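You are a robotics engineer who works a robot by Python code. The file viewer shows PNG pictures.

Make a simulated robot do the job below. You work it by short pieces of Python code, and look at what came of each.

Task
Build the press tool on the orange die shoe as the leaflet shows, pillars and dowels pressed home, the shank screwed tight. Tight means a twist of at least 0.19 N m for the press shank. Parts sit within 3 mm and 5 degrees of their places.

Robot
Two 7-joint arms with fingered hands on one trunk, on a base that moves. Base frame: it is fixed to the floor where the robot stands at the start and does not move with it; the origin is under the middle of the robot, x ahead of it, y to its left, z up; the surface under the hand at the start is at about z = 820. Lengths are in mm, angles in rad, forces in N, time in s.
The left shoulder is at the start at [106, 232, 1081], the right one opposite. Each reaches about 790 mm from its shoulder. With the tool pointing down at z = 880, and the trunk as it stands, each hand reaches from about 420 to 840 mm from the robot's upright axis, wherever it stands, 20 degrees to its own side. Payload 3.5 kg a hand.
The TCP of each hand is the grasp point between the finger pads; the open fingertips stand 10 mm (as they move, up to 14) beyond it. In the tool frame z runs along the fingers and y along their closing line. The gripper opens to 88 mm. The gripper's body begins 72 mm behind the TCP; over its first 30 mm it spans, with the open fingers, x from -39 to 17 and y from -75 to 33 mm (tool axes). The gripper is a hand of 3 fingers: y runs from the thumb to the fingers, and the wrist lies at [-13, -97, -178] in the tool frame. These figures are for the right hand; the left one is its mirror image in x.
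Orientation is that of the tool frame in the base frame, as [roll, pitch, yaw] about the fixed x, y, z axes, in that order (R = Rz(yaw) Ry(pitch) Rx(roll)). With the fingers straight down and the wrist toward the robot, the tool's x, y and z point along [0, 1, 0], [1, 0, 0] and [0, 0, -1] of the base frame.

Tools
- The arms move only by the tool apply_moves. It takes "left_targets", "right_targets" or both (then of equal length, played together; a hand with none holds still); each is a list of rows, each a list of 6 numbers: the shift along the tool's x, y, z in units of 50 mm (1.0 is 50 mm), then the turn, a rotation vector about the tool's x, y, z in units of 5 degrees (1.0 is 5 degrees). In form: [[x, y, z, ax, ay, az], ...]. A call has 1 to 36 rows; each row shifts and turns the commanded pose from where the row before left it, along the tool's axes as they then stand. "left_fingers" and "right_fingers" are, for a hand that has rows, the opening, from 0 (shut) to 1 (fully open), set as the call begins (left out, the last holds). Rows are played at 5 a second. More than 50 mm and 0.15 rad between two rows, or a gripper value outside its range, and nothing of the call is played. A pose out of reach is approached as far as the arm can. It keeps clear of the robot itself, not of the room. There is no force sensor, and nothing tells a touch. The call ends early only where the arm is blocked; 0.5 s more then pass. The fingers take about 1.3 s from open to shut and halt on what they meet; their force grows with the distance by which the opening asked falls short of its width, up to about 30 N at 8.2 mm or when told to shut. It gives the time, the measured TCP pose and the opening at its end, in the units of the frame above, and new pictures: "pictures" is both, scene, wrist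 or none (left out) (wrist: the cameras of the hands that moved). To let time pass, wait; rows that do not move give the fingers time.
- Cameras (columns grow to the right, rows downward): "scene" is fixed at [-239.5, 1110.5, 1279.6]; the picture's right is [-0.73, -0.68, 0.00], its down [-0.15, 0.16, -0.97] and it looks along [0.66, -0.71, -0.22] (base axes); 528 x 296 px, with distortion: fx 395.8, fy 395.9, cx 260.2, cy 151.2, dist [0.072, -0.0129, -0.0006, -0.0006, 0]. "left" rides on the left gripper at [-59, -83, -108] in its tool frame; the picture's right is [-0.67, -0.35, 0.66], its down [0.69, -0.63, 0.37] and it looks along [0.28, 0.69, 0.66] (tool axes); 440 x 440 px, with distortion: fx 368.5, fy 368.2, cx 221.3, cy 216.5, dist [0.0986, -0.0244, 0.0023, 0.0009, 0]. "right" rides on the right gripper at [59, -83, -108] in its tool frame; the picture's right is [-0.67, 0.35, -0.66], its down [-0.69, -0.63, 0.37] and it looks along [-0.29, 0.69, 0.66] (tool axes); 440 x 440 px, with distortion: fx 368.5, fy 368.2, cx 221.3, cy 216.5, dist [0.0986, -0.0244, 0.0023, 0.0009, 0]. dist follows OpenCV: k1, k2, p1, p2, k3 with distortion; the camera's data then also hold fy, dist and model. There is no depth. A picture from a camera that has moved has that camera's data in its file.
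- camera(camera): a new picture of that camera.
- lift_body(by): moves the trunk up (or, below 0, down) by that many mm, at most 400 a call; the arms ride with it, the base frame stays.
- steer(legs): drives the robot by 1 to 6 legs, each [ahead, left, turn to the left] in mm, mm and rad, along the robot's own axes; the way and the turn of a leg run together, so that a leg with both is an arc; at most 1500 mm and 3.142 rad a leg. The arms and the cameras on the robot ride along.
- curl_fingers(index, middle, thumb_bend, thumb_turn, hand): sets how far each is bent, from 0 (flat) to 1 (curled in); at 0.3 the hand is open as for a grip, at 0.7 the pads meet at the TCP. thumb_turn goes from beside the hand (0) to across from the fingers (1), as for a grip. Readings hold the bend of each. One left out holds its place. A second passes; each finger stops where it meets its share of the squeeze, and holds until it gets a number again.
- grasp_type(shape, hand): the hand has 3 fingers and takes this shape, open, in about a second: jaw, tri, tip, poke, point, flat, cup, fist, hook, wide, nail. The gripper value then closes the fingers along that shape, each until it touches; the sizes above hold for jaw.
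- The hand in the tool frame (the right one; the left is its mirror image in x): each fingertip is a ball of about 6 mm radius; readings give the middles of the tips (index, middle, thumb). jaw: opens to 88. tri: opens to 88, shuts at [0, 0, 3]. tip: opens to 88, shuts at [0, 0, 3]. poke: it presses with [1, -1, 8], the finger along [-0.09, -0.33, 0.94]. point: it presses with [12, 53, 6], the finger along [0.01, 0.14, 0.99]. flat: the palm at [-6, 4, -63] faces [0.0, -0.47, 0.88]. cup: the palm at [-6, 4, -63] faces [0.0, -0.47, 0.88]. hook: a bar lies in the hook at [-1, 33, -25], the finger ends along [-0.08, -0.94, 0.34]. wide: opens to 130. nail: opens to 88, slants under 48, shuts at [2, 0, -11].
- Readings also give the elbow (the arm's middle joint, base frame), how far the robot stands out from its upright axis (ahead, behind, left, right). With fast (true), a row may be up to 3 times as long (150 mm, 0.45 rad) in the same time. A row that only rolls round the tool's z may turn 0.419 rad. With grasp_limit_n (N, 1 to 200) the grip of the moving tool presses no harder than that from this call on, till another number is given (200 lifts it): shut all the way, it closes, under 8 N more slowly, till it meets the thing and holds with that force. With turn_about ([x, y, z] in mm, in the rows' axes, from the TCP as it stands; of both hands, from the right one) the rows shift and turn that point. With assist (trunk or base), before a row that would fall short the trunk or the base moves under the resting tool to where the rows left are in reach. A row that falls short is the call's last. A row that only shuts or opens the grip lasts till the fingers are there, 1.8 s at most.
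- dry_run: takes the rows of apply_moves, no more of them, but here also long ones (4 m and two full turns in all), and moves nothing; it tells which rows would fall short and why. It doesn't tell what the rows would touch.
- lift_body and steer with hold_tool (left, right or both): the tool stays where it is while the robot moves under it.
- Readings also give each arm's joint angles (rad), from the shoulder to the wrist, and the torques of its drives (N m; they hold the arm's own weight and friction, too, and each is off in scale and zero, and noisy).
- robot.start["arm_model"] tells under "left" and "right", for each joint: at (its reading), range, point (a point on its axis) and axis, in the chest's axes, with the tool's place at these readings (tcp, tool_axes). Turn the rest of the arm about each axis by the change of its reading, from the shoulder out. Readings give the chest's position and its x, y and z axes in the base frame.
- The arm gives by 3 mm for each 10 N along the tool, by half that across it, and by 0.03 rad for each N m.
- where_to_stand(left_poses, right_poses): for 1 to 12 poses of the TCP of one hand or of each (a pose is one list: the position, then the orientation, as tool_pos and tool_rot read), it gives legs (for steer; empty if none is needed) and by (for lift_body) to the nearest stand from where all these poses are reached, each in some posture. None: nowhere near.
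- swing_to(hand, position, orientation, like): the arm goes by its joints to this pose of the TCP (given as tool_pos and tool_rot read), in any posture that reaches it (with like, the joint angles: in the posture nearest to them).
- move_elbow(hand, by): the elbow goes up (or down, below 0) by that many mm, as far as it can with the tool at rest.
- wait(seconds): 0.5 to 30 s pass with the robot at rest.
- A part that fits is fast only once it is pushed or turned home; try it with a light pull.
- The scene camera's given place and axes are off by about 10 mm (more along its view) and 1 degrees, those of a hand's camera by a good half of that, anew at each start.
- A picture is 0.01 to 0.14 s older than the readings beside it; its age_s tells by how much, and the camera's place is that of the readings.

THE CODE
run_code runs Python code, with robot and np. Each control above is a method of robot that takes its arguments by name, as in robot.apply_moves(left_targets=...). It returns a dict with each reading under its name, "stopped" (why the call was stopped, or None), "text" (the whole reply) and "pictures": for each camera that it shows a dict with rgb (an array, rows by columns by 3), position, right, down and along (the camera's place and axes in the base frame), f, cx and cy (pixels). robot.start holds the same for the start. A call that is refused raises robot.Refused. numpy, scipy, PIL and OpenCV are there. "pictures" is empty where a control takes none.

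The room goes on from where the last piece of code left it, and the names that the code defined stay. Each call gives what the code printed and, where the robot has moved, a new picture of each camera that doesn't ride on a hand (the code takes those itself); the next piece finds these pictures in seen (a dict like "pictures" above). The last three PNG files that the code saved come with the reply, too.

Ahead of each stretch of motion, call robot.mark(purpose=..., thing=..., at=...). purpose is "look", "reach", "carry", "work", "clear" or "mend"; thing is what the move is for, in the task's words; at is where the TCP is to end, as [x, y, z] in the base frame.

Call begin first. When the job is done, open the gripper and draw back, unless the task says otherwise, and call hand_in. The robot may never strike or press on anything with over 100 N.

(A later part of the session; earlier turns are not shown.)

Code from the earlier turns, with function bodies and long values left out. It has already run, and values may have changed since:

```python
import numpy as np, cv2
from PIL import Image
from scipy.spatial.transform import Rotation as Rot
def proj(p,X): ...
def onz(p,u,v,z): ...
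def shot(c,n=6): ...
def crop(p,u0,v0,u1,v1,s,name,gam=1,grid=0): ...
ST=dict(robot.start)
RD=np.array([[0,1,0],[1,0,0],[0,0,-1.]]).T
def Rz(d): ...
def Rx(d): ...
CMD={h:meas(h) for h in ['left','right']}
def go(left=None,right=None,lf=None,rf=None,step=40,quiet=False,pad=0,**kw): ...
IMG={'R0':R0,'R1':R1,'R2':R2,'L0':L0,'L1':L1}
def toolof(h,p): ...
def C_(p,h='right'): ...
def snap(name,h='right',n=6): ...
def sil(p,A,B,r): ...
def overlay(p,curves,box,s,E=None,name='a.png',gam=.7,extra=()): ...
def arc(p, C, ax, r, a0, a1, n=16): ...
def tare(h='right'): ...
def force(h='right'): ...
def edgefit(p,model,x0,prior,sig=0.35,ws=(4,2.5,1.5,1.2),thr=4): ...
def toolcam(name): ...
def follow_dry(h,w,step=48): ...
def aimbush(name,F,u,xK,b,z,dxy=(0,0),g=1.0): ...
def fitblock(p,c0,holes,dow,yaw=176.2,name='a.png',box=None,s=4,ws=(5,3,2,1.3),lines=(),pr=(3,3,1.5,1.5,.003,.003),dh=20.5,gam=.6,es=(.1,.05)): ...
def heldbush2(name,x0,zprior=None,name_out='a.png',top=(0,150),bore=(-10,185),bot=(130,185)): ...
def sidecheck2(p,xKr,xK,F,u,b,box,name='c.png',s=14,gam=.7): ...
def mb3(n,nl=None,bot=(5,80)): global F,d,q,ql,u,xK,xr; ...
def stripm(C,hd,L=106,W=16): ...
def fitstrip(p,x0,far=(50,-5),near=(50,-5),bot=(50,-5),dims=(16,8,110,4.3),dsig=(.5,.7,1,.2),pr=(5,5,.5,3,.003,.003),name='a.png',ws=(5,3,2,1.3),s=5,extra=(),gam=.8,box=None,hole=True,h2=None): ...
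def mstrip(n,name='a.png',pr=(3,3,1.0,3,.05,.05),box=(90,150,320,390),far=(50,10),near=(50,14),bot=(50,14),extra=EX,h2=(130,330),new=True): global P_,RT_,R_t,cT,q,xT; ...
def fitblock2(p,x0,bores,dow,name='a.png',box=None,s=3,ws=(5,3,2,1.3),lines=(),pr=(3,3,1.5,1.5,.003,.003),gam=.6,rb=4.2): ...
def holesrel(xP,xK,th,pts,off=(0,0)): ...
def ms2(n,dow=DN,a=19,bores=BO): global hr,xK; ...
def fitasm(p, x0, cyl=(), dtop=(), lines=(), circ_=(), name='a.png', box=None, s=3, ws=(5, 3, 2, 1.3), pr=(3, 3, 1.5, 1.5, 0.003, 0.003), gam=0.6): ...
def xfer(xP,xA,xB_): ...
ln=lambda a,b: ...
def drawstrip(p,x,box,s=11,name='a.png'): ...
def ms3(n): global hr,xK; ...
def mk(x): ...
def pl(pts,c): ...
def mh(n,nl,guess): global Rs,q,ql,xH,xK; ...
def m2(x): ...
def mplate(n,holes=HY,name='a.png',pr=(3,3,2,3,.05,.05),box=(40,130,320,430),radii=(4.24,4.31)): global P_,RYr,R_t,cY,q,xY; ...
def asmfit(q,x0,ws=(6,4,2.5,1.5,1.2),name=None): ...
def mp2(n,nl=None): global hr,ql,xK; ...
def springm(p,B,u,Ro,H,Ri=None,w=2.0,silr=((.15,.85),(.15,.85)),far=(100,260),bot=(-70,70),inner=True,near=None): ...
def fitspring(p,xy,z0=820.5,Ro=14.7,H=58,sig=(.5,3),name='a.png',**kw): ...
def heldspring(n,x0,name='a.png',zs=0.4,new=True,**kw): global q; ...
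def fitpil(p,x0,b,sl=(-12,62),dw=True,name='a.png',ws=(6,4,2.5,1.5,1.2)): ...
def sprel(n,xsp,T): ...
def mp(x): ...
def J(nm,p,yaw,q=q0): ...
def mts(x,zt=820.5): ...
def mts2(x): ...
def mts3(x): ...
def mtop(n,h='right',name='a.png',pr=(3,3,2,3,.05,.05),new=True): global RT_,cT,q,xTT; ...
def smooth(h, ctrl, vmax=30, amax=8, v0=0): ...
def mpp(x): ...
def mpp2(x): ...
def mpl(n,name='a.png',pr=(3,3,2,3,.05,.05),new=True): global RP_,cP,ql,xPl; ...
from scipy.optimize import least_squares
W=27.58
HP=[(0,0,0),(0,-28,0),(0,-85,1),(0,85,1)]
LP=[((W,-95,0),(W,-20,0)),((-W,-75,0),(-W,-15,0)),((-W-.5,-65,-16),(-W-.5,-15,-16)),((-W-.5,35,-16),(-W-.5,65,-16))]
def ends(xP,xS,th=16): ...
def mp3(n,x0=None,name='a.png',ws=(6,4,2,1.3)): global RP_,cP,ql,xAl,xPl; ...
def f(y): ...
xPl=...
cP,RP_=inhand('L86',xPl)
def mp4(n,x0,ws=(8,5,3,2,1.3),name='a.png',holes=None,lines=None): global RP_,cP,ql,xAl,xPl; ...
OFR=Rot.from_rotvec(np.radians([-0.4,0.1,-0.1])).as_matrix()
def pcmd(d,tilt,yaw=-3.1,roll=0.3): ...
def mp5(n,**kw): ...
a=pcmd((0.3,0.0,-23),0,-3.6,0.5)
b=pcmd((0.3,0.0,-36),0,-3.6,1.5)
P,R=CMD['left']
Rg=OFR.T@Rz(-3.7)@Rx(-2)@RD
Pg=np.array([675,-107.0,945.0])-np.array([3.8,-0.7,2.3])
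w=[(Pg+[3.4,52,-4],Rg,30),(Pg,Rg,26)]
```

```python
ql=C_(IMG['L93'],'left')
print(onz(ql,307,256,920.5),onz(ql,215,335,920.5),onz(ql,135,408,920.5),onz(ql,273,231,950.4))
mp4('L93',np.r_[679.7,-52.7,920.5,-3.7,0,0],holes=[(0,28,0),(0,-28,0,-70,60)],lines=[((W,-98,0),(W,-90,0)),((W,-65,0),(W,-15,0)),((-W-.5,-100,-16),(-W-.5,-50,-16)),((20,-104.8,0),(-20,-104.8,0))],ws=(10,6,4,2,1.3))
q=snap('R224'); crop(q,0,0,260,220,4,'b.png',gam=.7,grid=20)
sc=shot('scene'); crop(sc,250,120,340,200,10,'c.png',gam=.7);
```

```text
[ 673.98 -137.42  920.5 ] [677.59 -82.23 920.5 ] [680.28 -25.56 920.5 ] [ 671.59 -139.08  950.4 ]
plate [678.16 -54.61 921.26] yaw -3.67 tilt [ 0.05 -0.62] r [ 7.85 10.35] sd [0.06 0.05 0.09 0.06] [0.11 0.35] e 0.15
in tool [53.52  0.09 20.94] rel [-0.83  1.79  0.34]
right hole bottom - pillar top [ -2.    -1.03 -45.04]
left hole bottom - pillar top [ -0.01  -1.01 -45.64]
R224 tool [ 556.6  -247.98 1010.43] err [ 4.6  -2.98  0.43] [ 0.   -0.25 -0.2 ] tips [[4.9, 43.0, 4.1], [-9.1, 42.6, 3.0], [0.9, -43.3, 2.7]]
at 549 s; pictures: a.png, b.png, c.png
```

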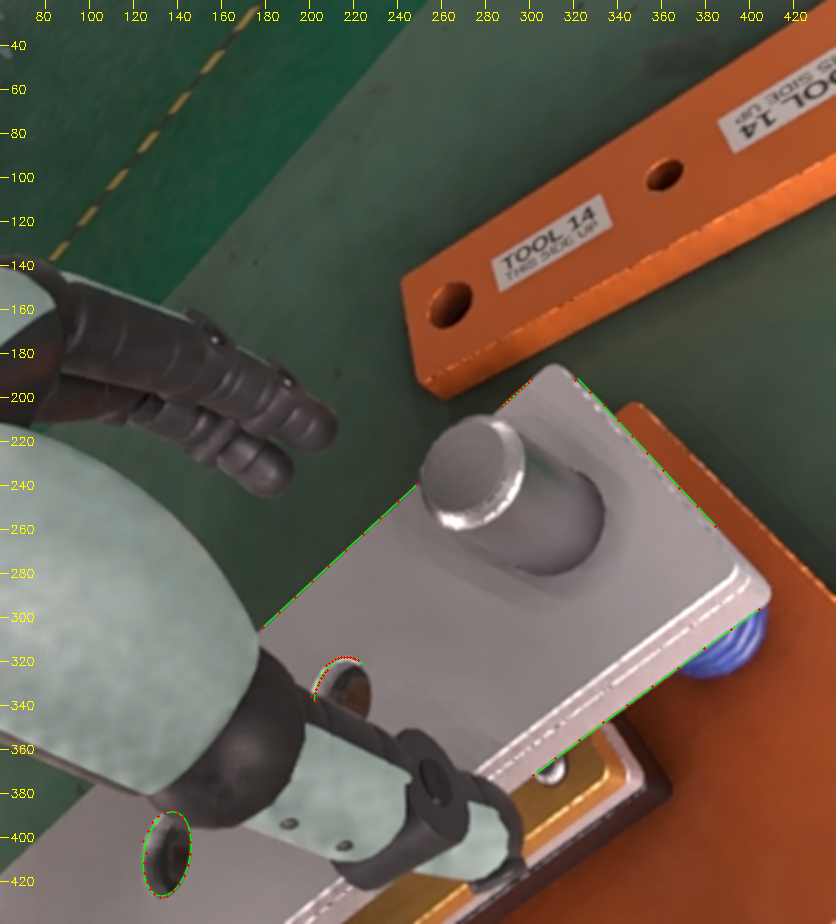

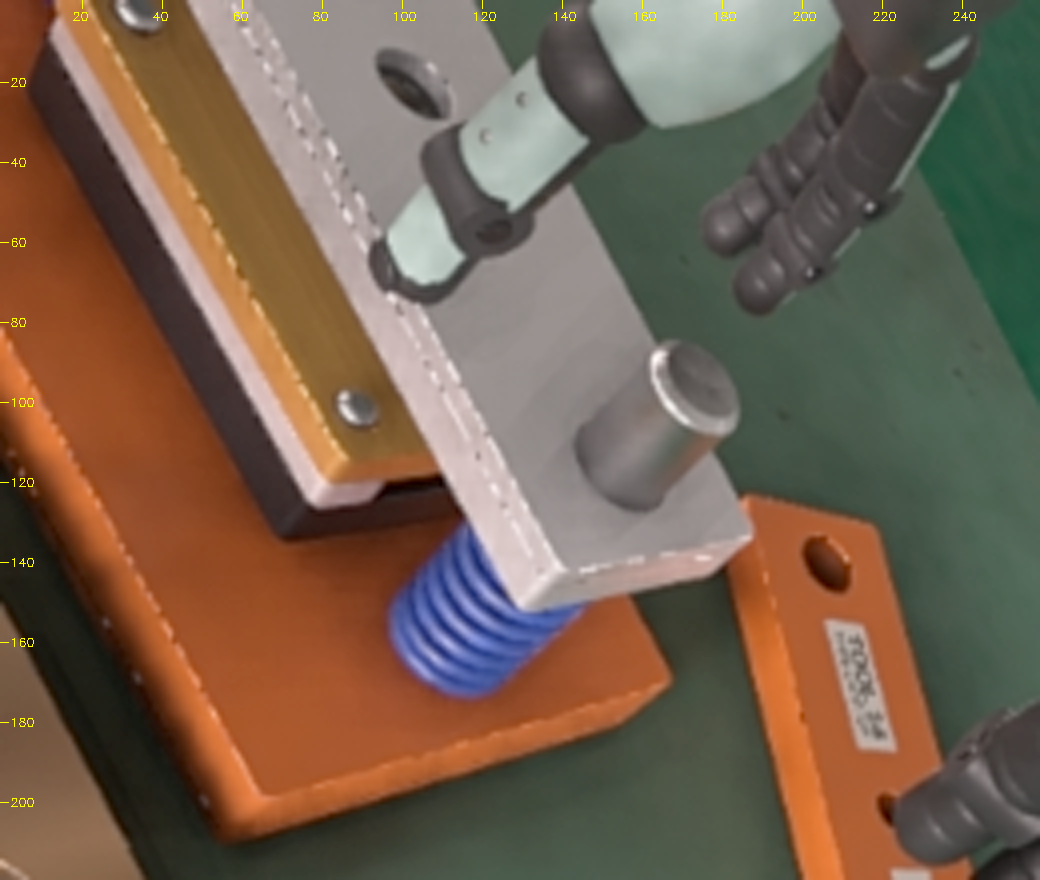

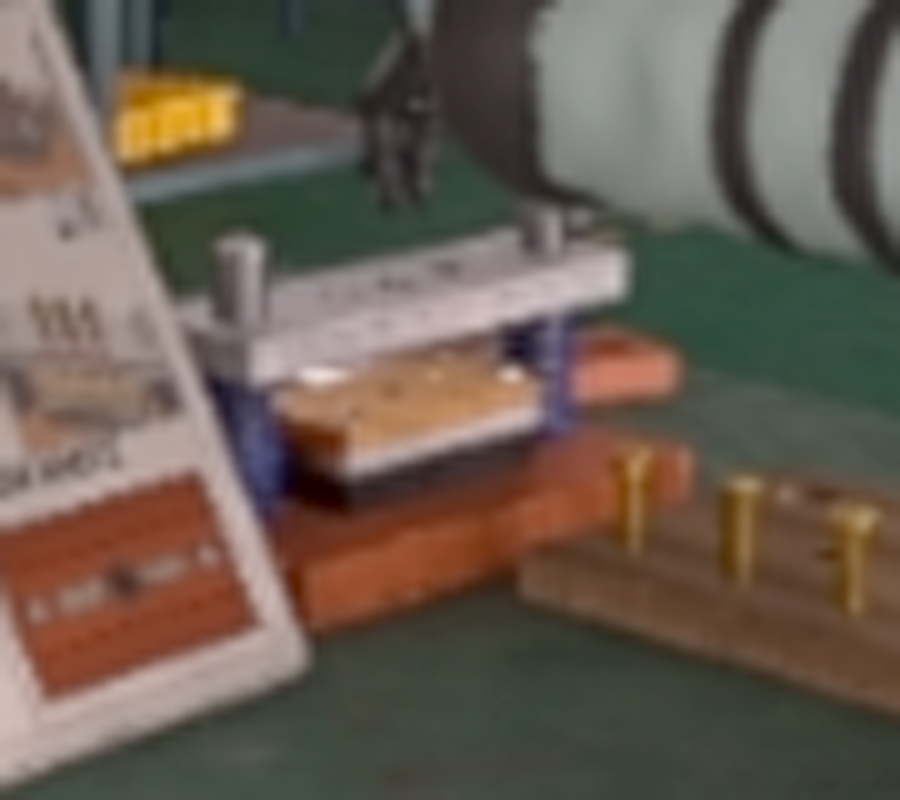

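```python
xPP=xPl.copy()
robot.mark(purpose="reach",thing="punch",at=[567,-52,872])
P,R=CMD['left']; R0=OFR.T@Rz(-4)@RD
w=smooth('left',[(P+[-6,6,22],None),((610,-72,965),R0),((556,-50,912),R0)],vmax=32,amax=12)
print(follow_dry('left',w)[1][:60])
go(left=w[:2],quiet=True) if False else None
go(left=w,lf=0.45)
ql=snap('L94','left'); Image.fromarray(IMG['L94']['rgb']).resize((880,880),Image.BICUBIC).save('a.png')
U=proj(ql,np.array([[567,-52,860.]]))[0].astype(int); crop(ql,U[0]-50,U[1]-50,U[0]+60,U[1]+50,8,'b.png',gam=.7,grid=10);
```

```text
every row is in reach
left fingertips at the last pose, as n
left t 550.4 pos [559.8 -49.4 913.3] err [3.8 0.6 1.3] deg [-0.18 -0.06  0.01] w 38.7 q [ 1.68  0.6  -1.14  1.86  1.57 -2.01  2.13]
["left joints allow a turn about the tool's z of: [2.618, -1.222]"]
L94 tool [558.94 -49.83 914.07] err [2.94 0.17 2.07] [-0.06  0.    0.15] tips [[-4.6, 26.3, 3.5], [9.0, 26.1, 3.5], [1.2, -25.7, 3.2]]
at 550 s; pictures: scene, a.png, b.png
```

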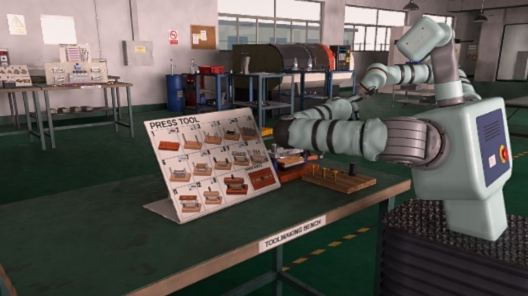

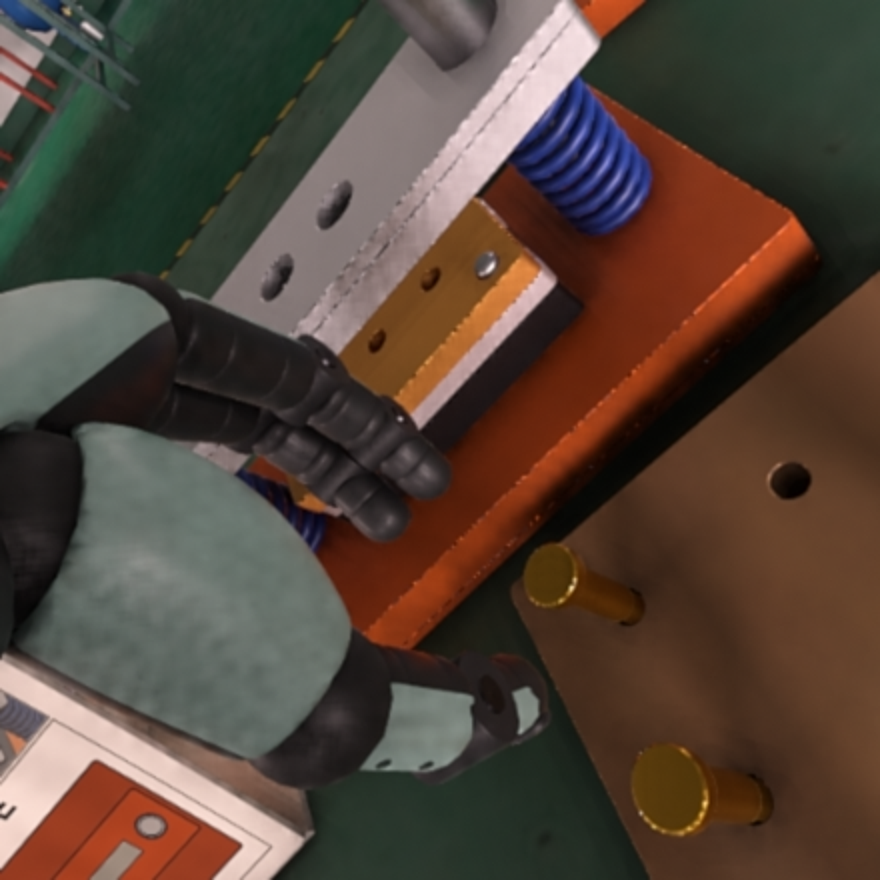

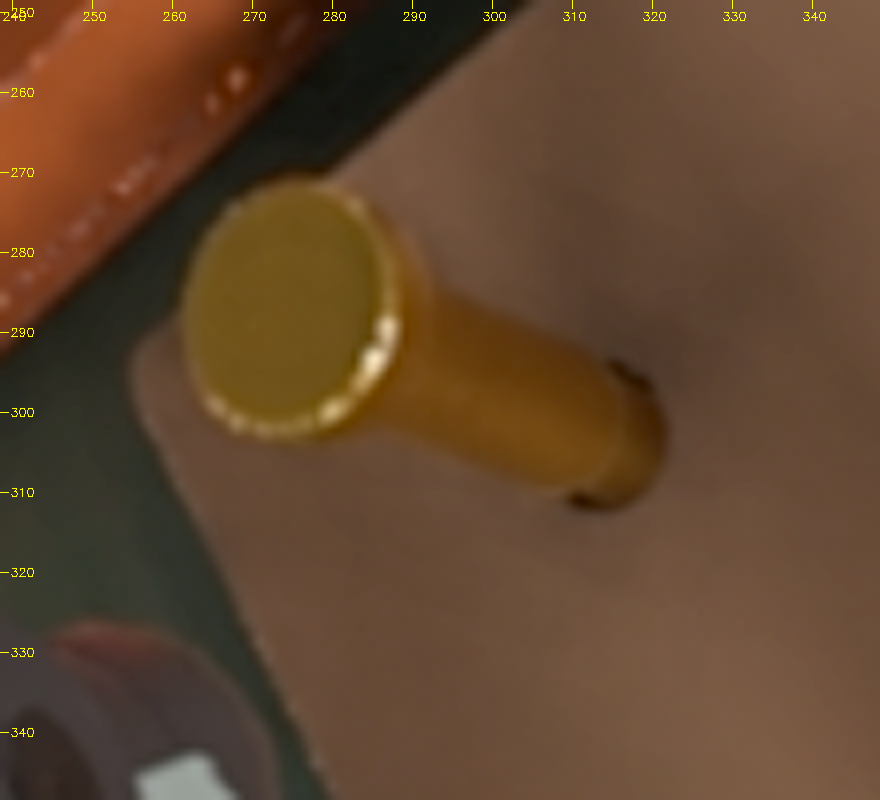

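```python
up=np.array([0,0,1.])
def punchm(p,T,u,Rh,hh,rs,L0,L1,top=(0,345),low=(-60,60),side=(0,1),foot=None):
    # T: centre of the head's top, u: axis (up)
    out=[arc(p,T-u*0.2,u,Rh-0.2,*top,22)]
    if low: out.append(arc(p,T-u*hh,u,Rh,*low,10))
    for i,o in enumerate(sil(p,T-u*L1,T,rs)):
        if i in side: out.append(T+o-np.linspace(L0,L1,12)[:,None]*u)
    if foot: out.append(arc(p,T-u*foot[0],u,foot[1],*foot[2:4],10))
    return out
def m(x):
    T1=np.r_[x[0:2],x[4]]; T2=np.r_[x[2:4],x[4]]
    return sum([punchm(ql,T,up,x[5],x[6],x[7],L0,x[8]-4,top=(100,260),foot=(x[8],x[9],-70,70),low=(-85,85)) for T,L0 in((T1,14),(T2,18))],[])
t1=onz(ql,275,287,874.5); t2=onz(ql,335,395,874.5); print(t1,t2,np.linalg.norm(t1-t2))
x0=np.r_[t1[:2],t2[:2],874.5,7.2,4,4,34,4.5]
x,sd,E,e=edgefit(ql,m,x0,lambda x:np.r_[(np.linalg.norm(x[:2]-x[2:4])-50)/0.1,(x[4:]-x0[4:])/np.array([5,1,1,.5,5,.5])],ws=(5,3,2,1.3),thr=2); print(x,sd.round(2),e)
overlay(ql,m(x),(245,255,400,430),5.5,E,name='a.png'); xpu=x.copy()
crop(ql,305,360,400,430,9,'b.png',gam=.7,grid=10);
```

```text
[568.32 -54.4  874.5 ] [517.76 -49.72 874.5 ] 50.781874496813565
[567.92 -54.7  518.14 -50.06 876.36   7.54   0.75   4.81  37.23   5.01] [0.2  0.12 0.11 0.13 0.33 0.05 0.25 0.03 0.35 0.12] 0.18571853684976453
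at 550 s; pictures: a.png, b.png
```

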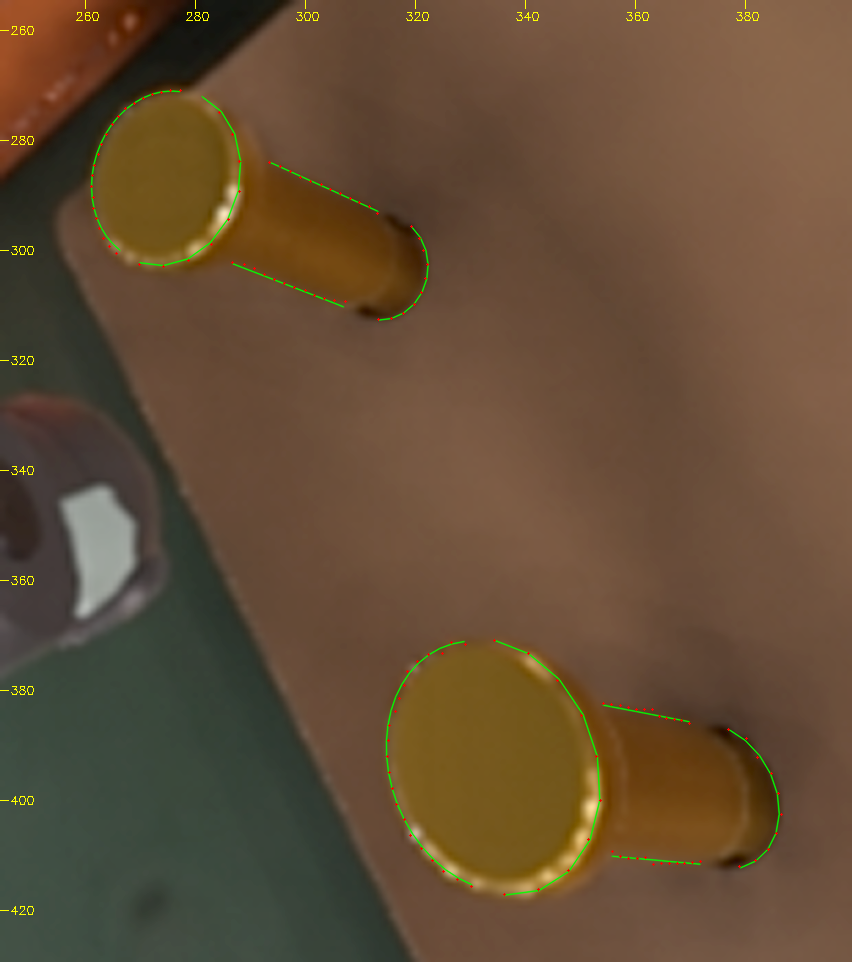

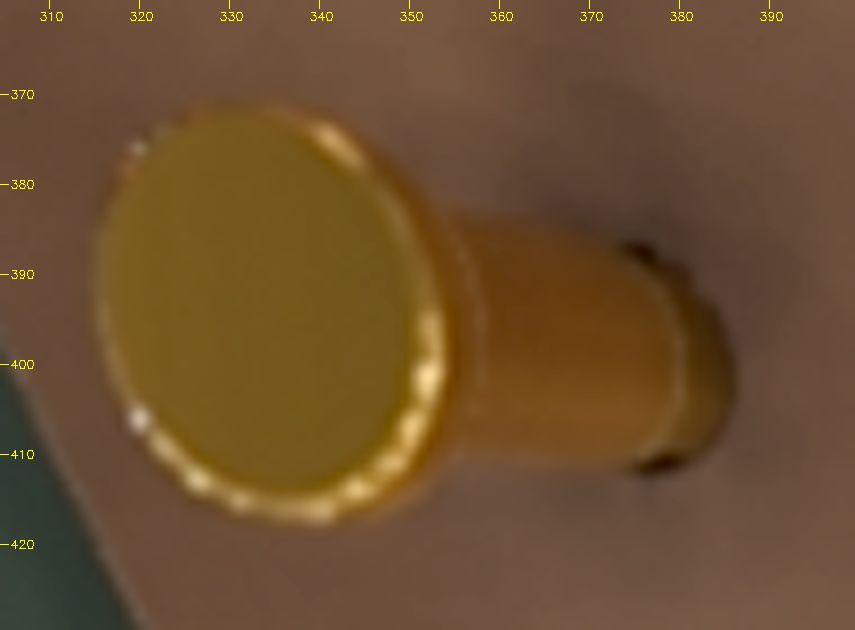

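```python
OFL=np.array([3.3,0.2,1.8])
R0=OFR.T@Rz(-4)@RD; Rt=Rz(-4)@RD
tg=np.r_[xpu[:2],866.6]-Rt@[1.5,0.8,0]-OFL
go(left=[(tg+[0,0,26],R0,15),(tg+[0,0,5],None,12),(tg,None,5)],lf=0.3)
ql=snap('L95','left'); p=toolcam('L95')
def heldpunch(n,x0,new=False,name='a.png',h='left',zs=0.5,L=(18,27),box=(170,230,310,350),free=False,tip=None,top=(100,260),side=(0,1)):
    if new: snap(n,h)
    p=toolcam(n)
    def m(x):
        u=-np.array([x[3],x[4],1.]); u/=np.linalg.norm(u); T=x[:3]
        out=[arc(p,T-u*0.2,u,7.35,*top,18),arc(p,T-u*0.75,u,7.5,-70,70,12)]
        for i,o in enumerate(sil(p,T-u*30,T,4.85)):
            if i in side: out.append(T+o-np.linspace(*L,8)[:,None]*u)
        if tip:
            for o in sil(p,T-u*50,T,3.95): out.append(T+o-np.linspace(tip[0],tip[1]-2,10)[:,None]*u)
            out.append(arc(p,T-u*(tip[1]-0.3),u,3.8,-65,65,10))
        return out
    x0=np.array(x0,float)
    x,sd,E,e=edgefit(p,m,x0,lambda x:np.r_[(x[2]-x0[2])/zs,(x[3:]-x0[3:])/(0.1 if free else 0.004)],ws=(5,3,2,1.3),thr=2)
    print('head top',x[:3],'tilt',np.degrees(x[3:]),'sd',sd.round(2),round(e,2))
    if name: overlay(p,m(x),box,6.5,E,name=name)
    return x
xh=heldpunch('L95',[1.5,0.8,-9.2,0,0])
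```

```text
left t 551.7 pos [567.4 -56.6 866.4] err [ 3.68 -0.26  1.6 ] deg [-0.    0.04  0.13] w 25.3 q [ 1.59  0.55 -1.18  1.8   1.42 -1.94  2.09]
["left joints allow a turn about the tool's z of: [2.967, -1.047]"]
L95 tool [566.89 -57.95 866.61] err [ 3.17 -1.6   1.81] [-0.12  0.13  0.15] tips [[-4.8, 18.9, 2.9], [8.9, 19.0, 4.6], [-0.1, -18.5, 2.3]]
head top [ 2.98  1.14 -9.51] tilt [-0.19  0.08] sd [0.21 0.27 0.32 0.   0.  ] 0.2
at 552 s; pictures: scene, a.png
```

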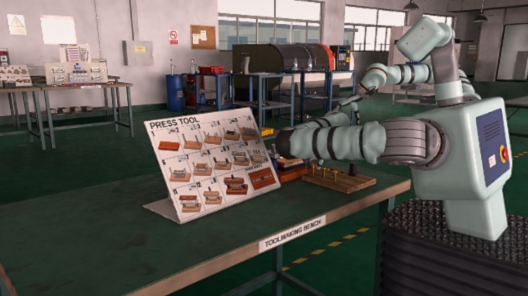

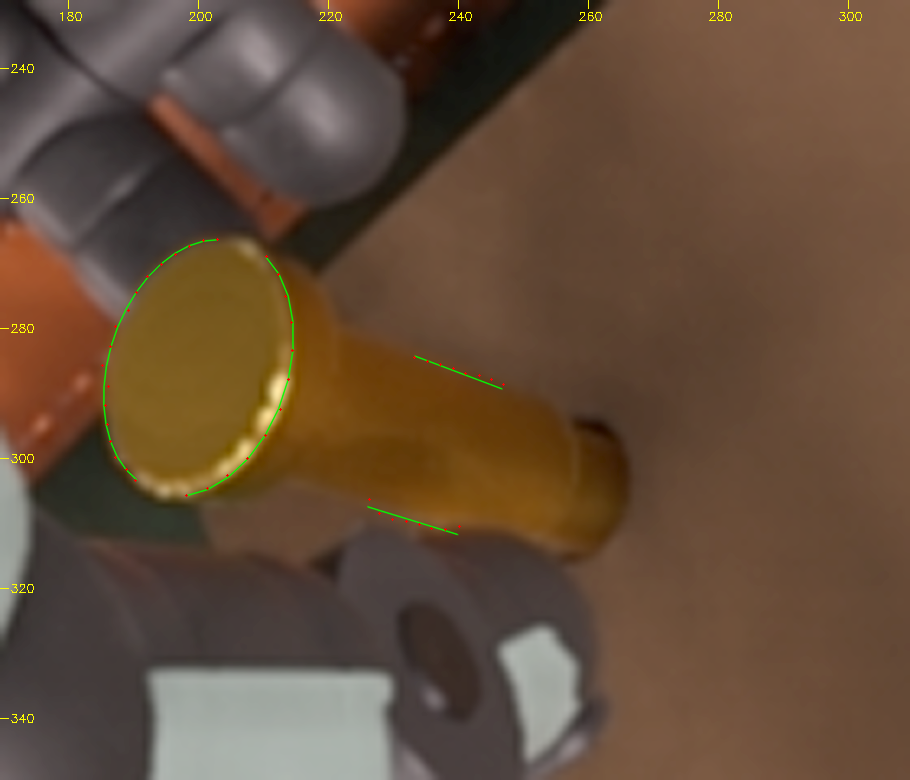

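```python
P,R=CMD['left']
go(left=[(P+R@[1.2,0.3,0],None)],quiet=True)
go(left=[(CMD['left'][0],None)],lf=0.06,grasp_limit_n=9); print(ST['left_fingertips'],ST['left_bend']); tare('left')
xh=heldpunch('L96',[1.6,0.8,-9.5,0,0],new=True,L=(24,30),side=(0,))
```

```text
["left joints allow a turn about the tool's z of: [2.967, -1.047]"]
left t 553.6 pos [567.1 -56.1 865.4] err [ 3.   -0.93  0.59] deg [-0.    0.04  0.13] w 8.8 q [ 1.59  0.55 -1.18  1.81  1.42 -1.94  2.09]
["left joints allow a turn about the tool's z of: [2.967, -1.047]"]
[[-4.8, 3.8, 2.2], [8.0, 9.9, 2.5], [-0.7, -5.9, 1.2]] [0.71, 0.67, 0.66, 1.0]
L96 tool [566.98 -55.29 865.79] err [ 2.87 -0.12  0.98] [-0.12  0.08  0.06] tips [[-4.8, 3.8, 2.2], [8.0, 9.9, 2.5], [-0.7, -5.9, 1.2]]
head top [ 0.94 -1.21 -9.96] tilt [0.12 0.05] sd [0.27 0.34 0.4  0.   0.  ] 0.41
at 554 s; pictures: scene, a.png
```

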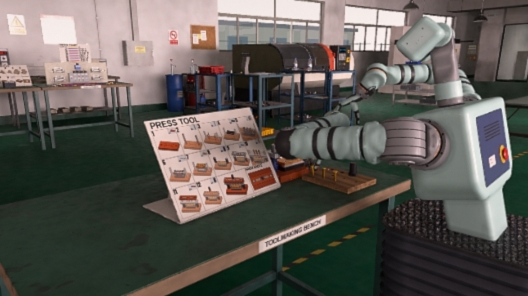

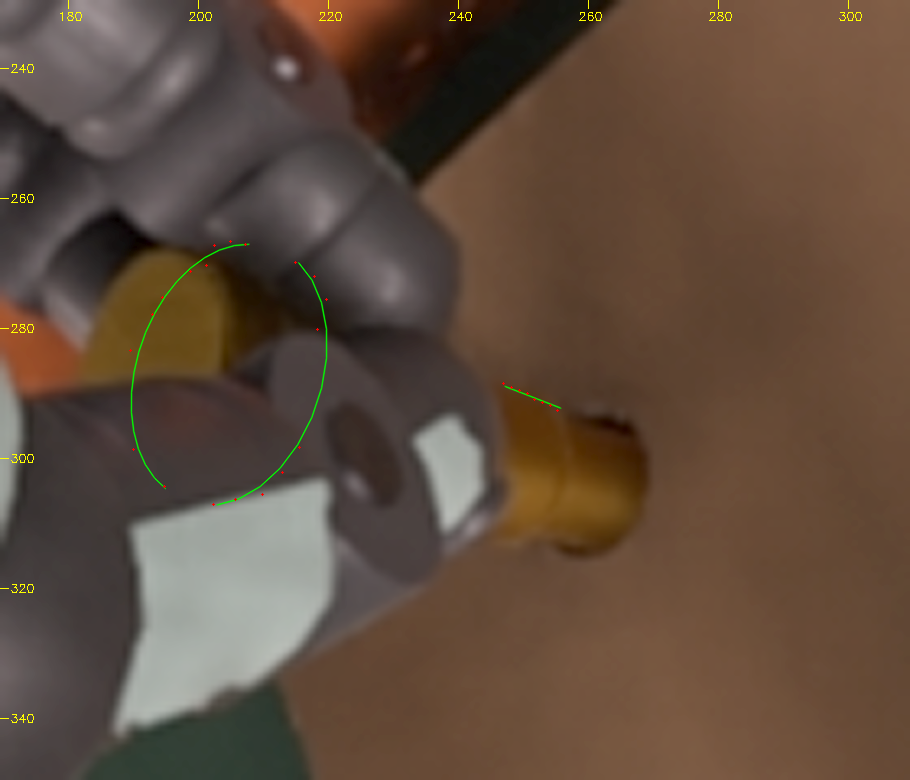

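```python
p=toolcam('L96'); p5=toolcam('L95')
crop(p,165,245,285,335,8,'b.png',gam=.6,grid=10)
x5=np.array([2.98,1.14,-9.51]); 
for L in (28,29,30,31,32): print(L,proj(p5,arc(p5,x5+[0,0,L],np.array([0,0,-1.]),4.9,0,0,1))[0])
def m(x):
    u=-np.array([x[3],x[4],1.]); u/=np.linalg.norm(u); T=x[:3]
    out=[arc(p,T-u*0.2,u,7.35,x_a,x_b,14)]
    for o in sil(p,T-u*30,T,4.85): out.append(T+o-np.linspace(27,30,5)[:,None]*u)
    for o in sil(p,T-u*30,T,3.95): out.append(T+o-np.linspace(34,37,5)[:,None]*u)
    out.append(arc(p,T-u*30,u,4.9,-50,50,8))
    return out
x_a,x_b=60,170
x0=np.array([4.5,1.2,-11.5,-0.08,0.0])
overlay(p,m(x0),(165,245,285,335),8,None,name='a.png',gam=.6); print(proj(p,m(x0)[0]).round(0))
```

```text
28 [252.89 304.03]
29 [254.33 304.53]
30 [255.75 305.03]
31 [257.17 305.53]
32 [258.57 306.02]
[[203. 271.]
 [202. 269.]
 [200. 268.]
 [198. 268.]
 [197. 267.]
 [195. 267.]
 [193. 268.]
 [191. 269.]
 [189. 270.]
 [188. 271.]
 [186. 273.]
 [185. 276.]
 [183. 278.]
 [182. 281.]]
at 554 s; pictures: b.png, a.png
```

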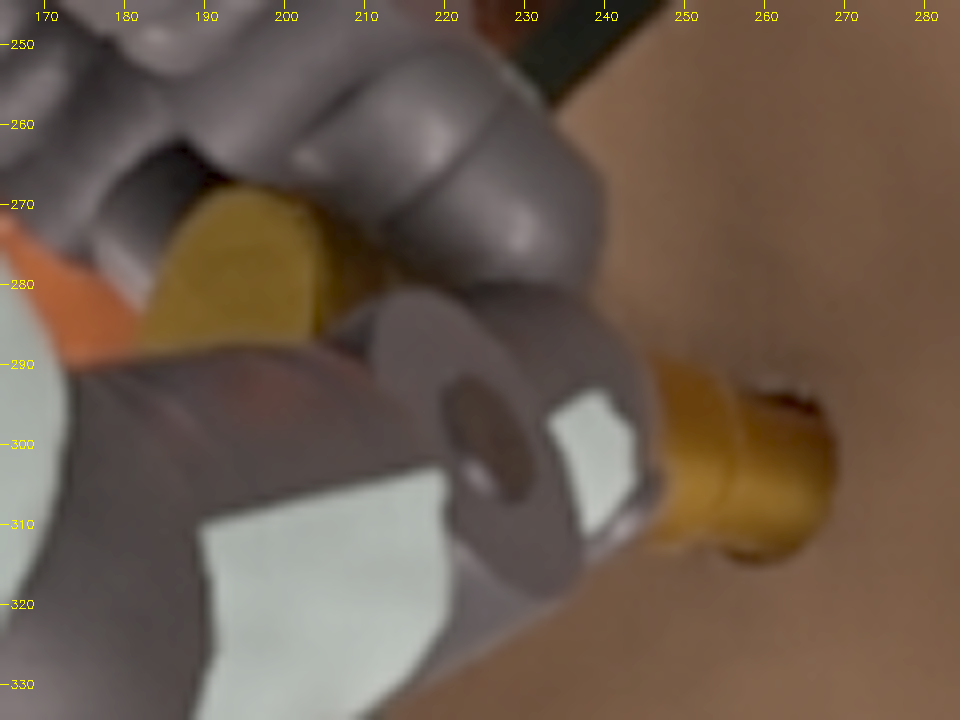

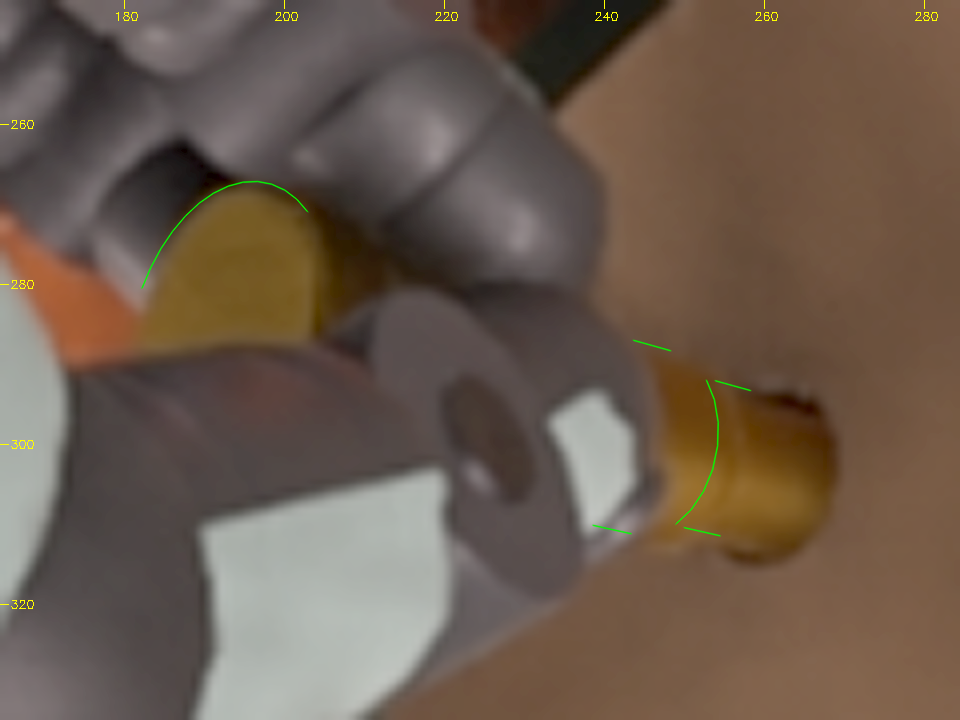

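```python
robot.mark(purpose="mend",thing="punch",at=[567,-56,876])
P,R=CMD['left']
go(left=[(P,None)],lf=0.27,quiet=True)
go(left=[(P+[0,0,9.6],None,6)])
xh=heldpunch('L97',[1.6,0.8,0,0,0],new=True,L=(14,27),zs=1.0)
```

```text
["left joints allow a turn about the tool's z of: [2.967, -1.047]"]
left t 555.9 pos [568.7 -56.1 876.5] err [ 4.6  -0.93  2.09] deg [-0.01 -0.08  0.13] w 23.0 q [ 1.61  0.56 -1.17  1.81  1.45 -1.95  2.09]
["left joints allow a turn about the tool's z of: [2.793, -1.047]"]
L97 tool [567.75 -56.01 876.25] err [ 3.64 -0.85  1.85] [-0.14  0.09  0.06] tips [[-5.2, 17.3, 3.3], [10.1, 18.2, 2.7], [0.3, -18.3, 2.0]]
head top [6.12 3.74 2.2 ] tilt [-0.25  0.19] sd [0.41 0.51 0.61 0.   0.  ] 0.58
at 556 s; pictures: scene, a.png
```

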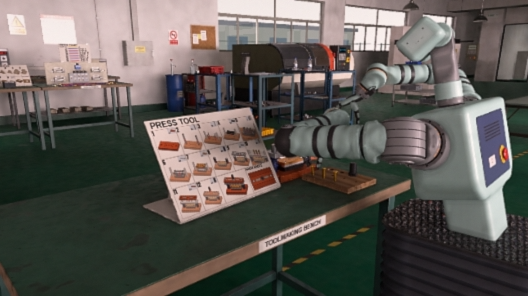

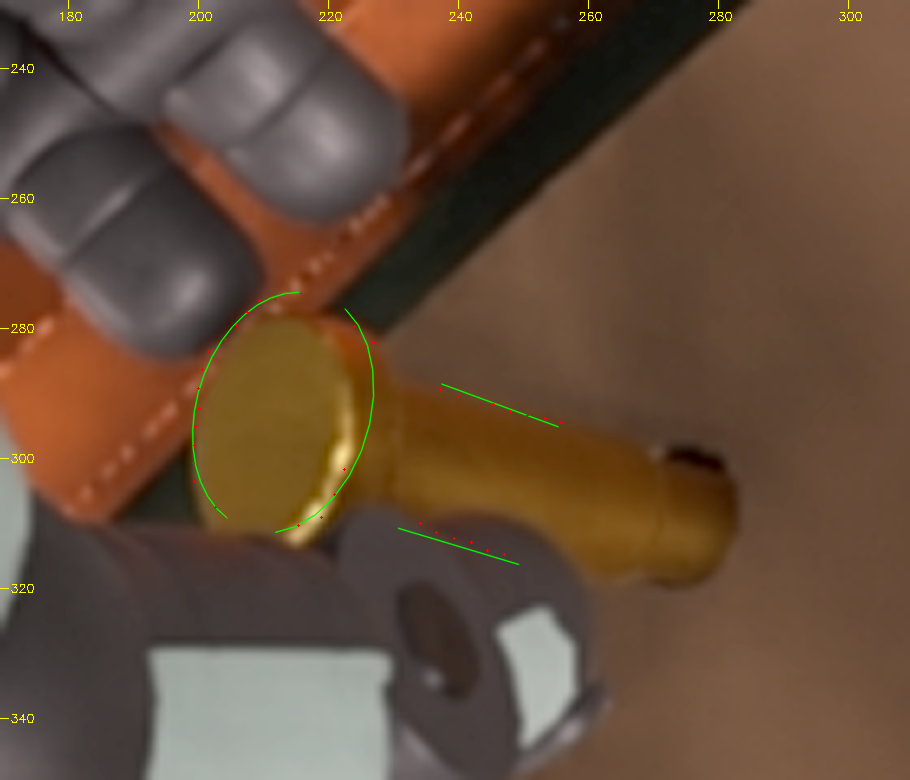

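```python
p=toolcam('L97')
def m(x):
    u=-np.array([x[3],x[4],1.]); u/=np.linalg.norm(u); T=x[:3]
    out=[arc(p,T-u*0.2,u,7.35,100,235,14),arc(p,T-u*0.75,u,7.5,-70,70,12)]
    o=sil(p,T-u*30,T,4.85); out.append(T+o[0]-np.linspace(14,30,10)[:,None]*u); out.append(T+o[1]-np.linspace(29,31.5,4)[:,None]*u)
    out.append(arc(p,T-u*32,u,4.9,-50,50,8))
    return out
def f(y):
    u=-np.array([y[3],y[4],1.]); u/=np.linalg.norm(u)
    return np.r_[(proj(p,np.array([y[:3],y[:3]-u*32]))-[[210.8,296.5],[265,307]]).ravel(),(y[2]+1.5)/1]
s=least_squares(f,[5,1,-1.5,-.08,0]); x0=s.x; print(x0)
x,sd,E,e=edgefit(p,m,x0,lambda x:np.r_[(x[2]-x0[2])/2,(x[3:]-x0[3:])/0.1],ws=(3,2,1.3),thr=2); print(x[:3],np.degrees(x[3:]),sd.round(2),e)
u=np.array([x[3],x[4],1.]); print('at rack top',x[:3]+u*(36.5-x[2]))
overlay(p,m(x),(170,230,310,350),6.5,E,name='a.png'); xh=x.copy()
```

```text
[ 5.   -0.42 -1.5  -0.12  0.  ]
[6.88 2.29 1.19] [-7.35 -2.03] [0.25 0.31 0.4  0.   0.  ] 0.22679450664106582
at rack top [ 2.35  1.03 36.5 ]
at 556 s; pictures: a.png
```

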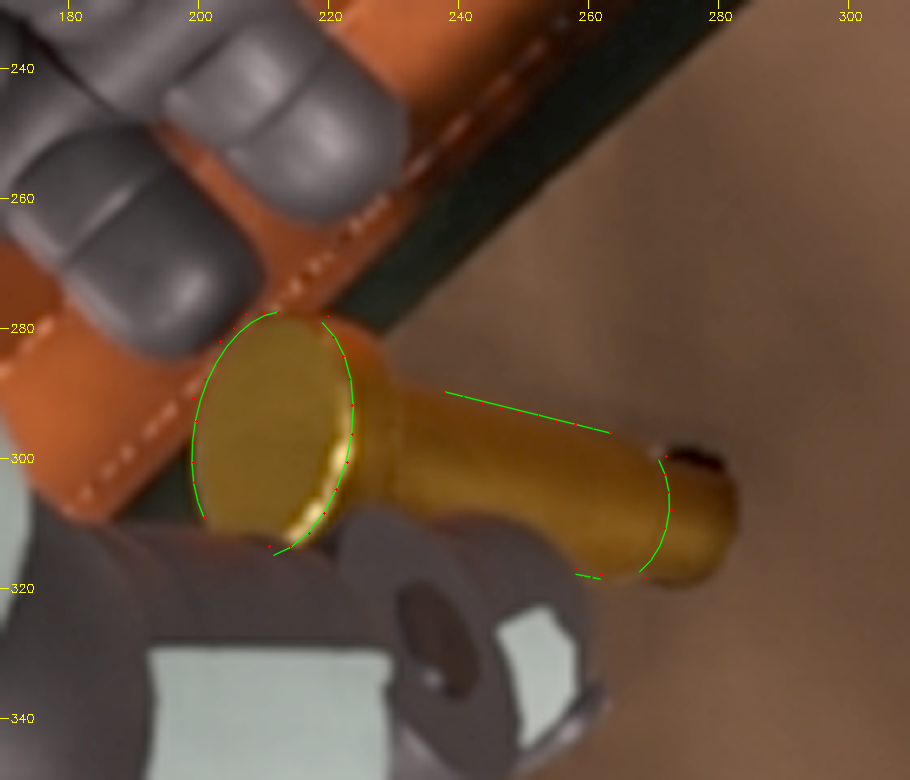

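```python
def alignto(h,T,u,Tg,ug=np.array([0,0,1.])):
    # new command so that a thing now at T (axis u) in the tool comes to Tg (axis ug)
    P,R=CMD[h]; u=np.array(u,float)/np.linalg.norm(u); ax=np.cross(ug,u); dR=Rot.from_rotvec(ax/np.linalg.norm(ax)*np.arcsin(np.linalg.norm(ax))).as_matrix() if np.linalg.norm(ax)>1e-6 else np.eye(3)
    return P+R@(np.array(T)-dR@np.array(Tg)), R@dR
a=alignto('left',[6.4,1.6,0.3],[-0.125,-0.026,1],[1.6,0.8,-0.2]); print(a[0]-CMD['left'][0])
go(left=[(a[0],a[1],3)])
def mh(p,x,top=(100,235),tip=None,sides=(14,30,29,31.5),sh=True):
    u=-np.array([x[3],x[4],1.]); u/=np.linalg.norm(u); T=x[:3]
    out=[arc(p,T-u*0.2,u,7.35,*top,14)]
    if top[1]>200: out.append(arc(p,T-u*0.75,u,7.5,-70,70,12))
    o=sil(p,T-u*30,T,4.85); out.append(T+o[0]-np.linspace(*sides[:2],10)[:,None]*u); out.append(T+o[1]-np.linspace(*sides[2:],6)[:,None]*u)
    if sh: out.append(arc(p,T-u*32,u,4.9,-50,50,8))
    if tip:
        for o in sil(p,T-u*50,T,3.95): out.append(T+o-np.linspace(36,tip-1.5,10)[:,None]*u)
        out.append(arc(p,T-u*(tip-0.3),u,3.8,-65,65,10))
    return out
def fitpunch(n,x0,h='left',zs=1.0,ws=(4,3,2,1.3),name='a.png',**kw):
    if n not in IMG: snap(n,h)
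    p=toolcam(n); x0=np.array(x0,float); m=lambda x:mh(p,x,**kw)
    x,sd,E,e=edgefit(p,m,x0,lambda x:np.r_[(x[2]-x0[2])/zs,(x[3:]-x0[3:])/0.1],ws=ws,thr=2); print('head top',x[:3],'tilt',np.degrees(x[3:]),sd[:3].round(2),round(e,2))
    if name: overlay(p,m(x),(180,240,320,350),6.5,E,name=name)
    return x
xh=fitpunch('L98',[1.6,0.8,0,0,0])
```

```text
[ 1.12  4.73 -0.24]
left t 556.7 pos [569.6 -51.1 877. ] err [ 4.38 -0.66  2.84] deg [-0.21  0.06  0.1 ] w 23.0 q [ 1.54  0.62 -1.1   1.85  1.4  -1.83  2.04]
["left joints allow a turn about the tool's z of: [2.793, -1.396]"]
L98 tool [568.42 -52.17 876.26] err [ 3.2  -1.73  2.1 ] [-0.06  0.05  0.02] tips [[-5.2, 17.3, 3.3], [10.1, 18.2, 2.7], [0.3, -18.3, 2.0]]
head top [2.38 1.3  0.81] tilt [-0.31 -0.74] [0.2  0.26 0.33] 0.22
at 557 s; pictures: scene, a.png
```

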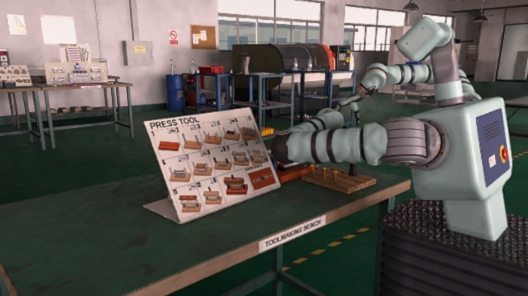

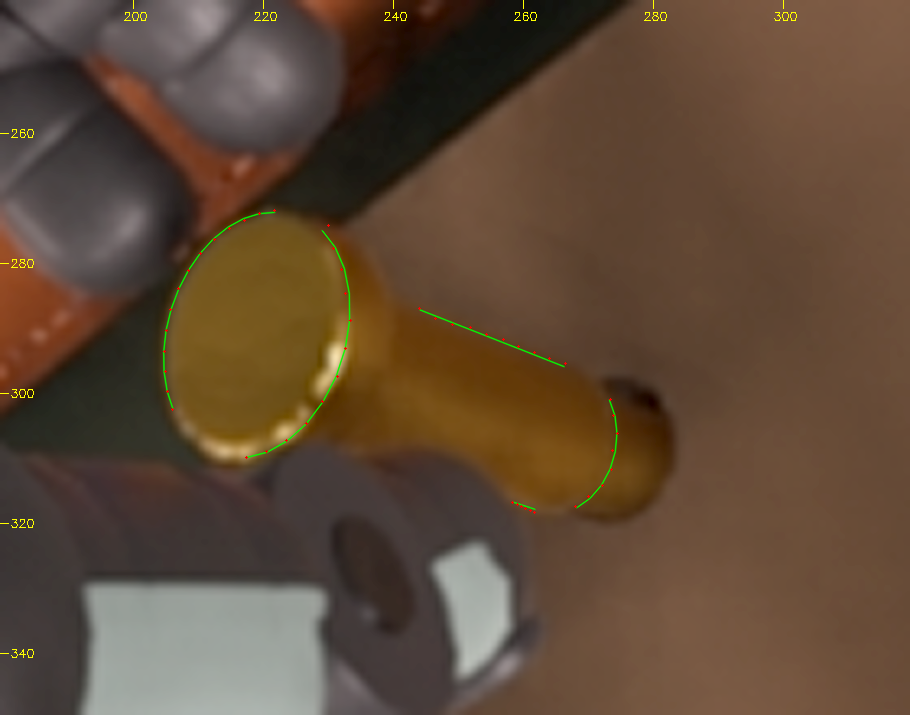

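```python
P,R=CMD['left']
go(left=[(P+R@[0.6,0.2,1.3],None)],quiet=True)
go(left=[(CMD['left'][0],None)],lf=0.11,grasp_limit_n=12); print(ST['left_fingertips'],ST['left_bend']); tare('left')
xh=fitpunch('L99',[1.6,0.8,-1,0,0],top=(100,175),sides=(22,31,22,31))
```

```text
["left joints allow a turn about the tool's z of: [2.793, -1.396]"]
left t 558.6 pos [569.2 -50.2 874.2] err [ 3.78 -0.19  1.4 ] deg [-0.21  0.06  0.1 ] w 10.7 q [ 1.54  0.62 -1.11  1.85  1.4  -1.83  2.04]
["left joints allow a turn about the tool's z of: [2.793, -1.396]"]
[[-4.9, 10.1, 2.6], [9.1, 11.3, 3.6], [-0.1, -9.3, 2.7]] [0.67, 0.65, 0.65, 1.0]
L99 tool [568.13 -50.35 873.6 ] err [ 2.71 -0.34  0.8 ] [-0.12  0.13  0.04] tips [[-4.9, 10.1, 2.6], [9.1, 11.3, 3.6], [-0.1, -9.3, 2.7]]
head top [ 3.02  2.42 -0.52] tilt [-1.71 -1.39] [0.6  0.78 0.8 ] 0.22
at 559 s; pictures: scene, a.png
```

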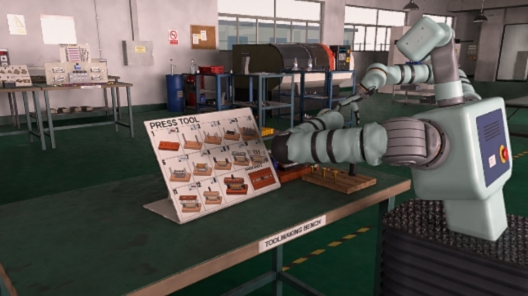

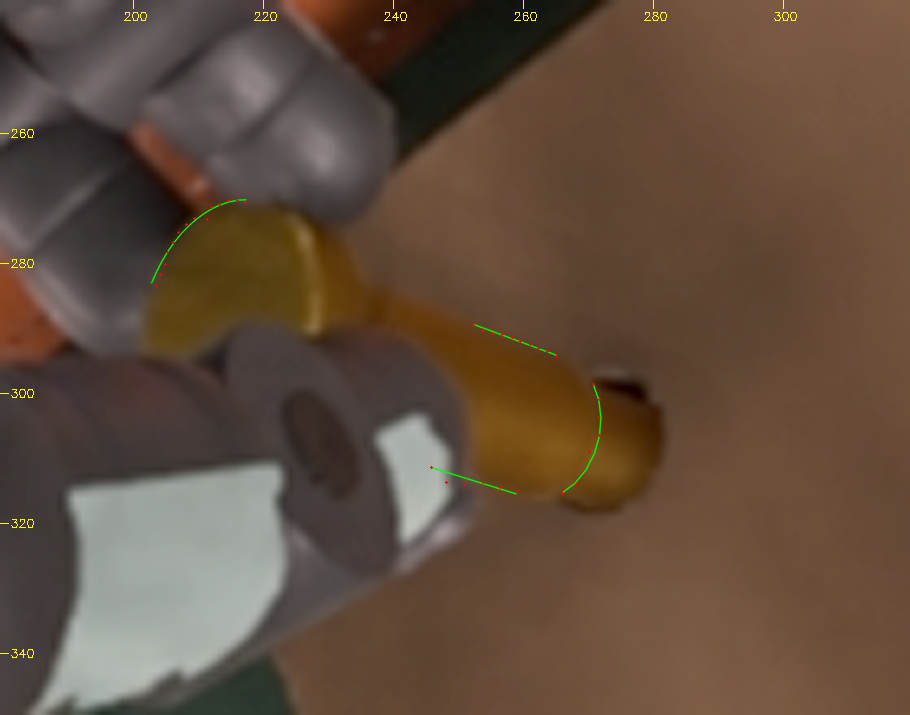

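```python
HOLES=[np.array([678.6,-53.8,921.0])+Rz(-3.7)@[0,b,0] for b in (28,0,-28)]
robot.mark(purpose="carry",thing="punch",at=[679,-27,931])
P,R=CMD['left']; pv=np.array([2.0,1.0,40.]); R0=OFR.T@Rz(-4)@RD
P1=P+R@pv-R0@pv
tg=HOLES[0]+[0,0,64]-Rt@[1.8,1.0,0]-np.array([3.8,-0.8,2.0])
go(left=[(P1+[0,0,3],R0,3),(P1+[0,0,12],None,9),(P1+[0,0,26],None,14)],quiet=True)
w=smooth('left',[(P1+[10,3,70],None),((630,-37,985),None),(tg,None)],vmax=32,amax=10,v0=8)
go(left=w); tare('left'); print(ST['left_fingertips'])
ql=snap('L100','left'); crop(ql,180,220,360,380,5.5,'a.png',gam=.7,grid=10);
```

```text
["left joints allow a turn about the tool's z of: [2.618, -1.047]"]
left t 561.8 pos [679.4 -26.6 984.5] err [3.92 0.18 1.5 ] deg [-0.05  0.22  0.07] w 8.1 q [ 1.76  0.54 -0.98  1.33  1.53 -1.85  1.59]
["left joints allow a turn about the tool's z of: [1.571, -1.222]"]
[[-4.9, 9.2, 4.1], [9.1, 11.3, 3.6], [-1.1, -12.5, 2.7]]
L100 tool [678.24 -28.08 984.49] err [ 2.76 -1.3   1.49] [0.   0.29 0.11] tips [[-4.9, 9.2, 4.1], [9.1, 11.3, 3.6], [-1.1, -12.5, 2.7]]
at 562 s; pictures: scene, a.png
```

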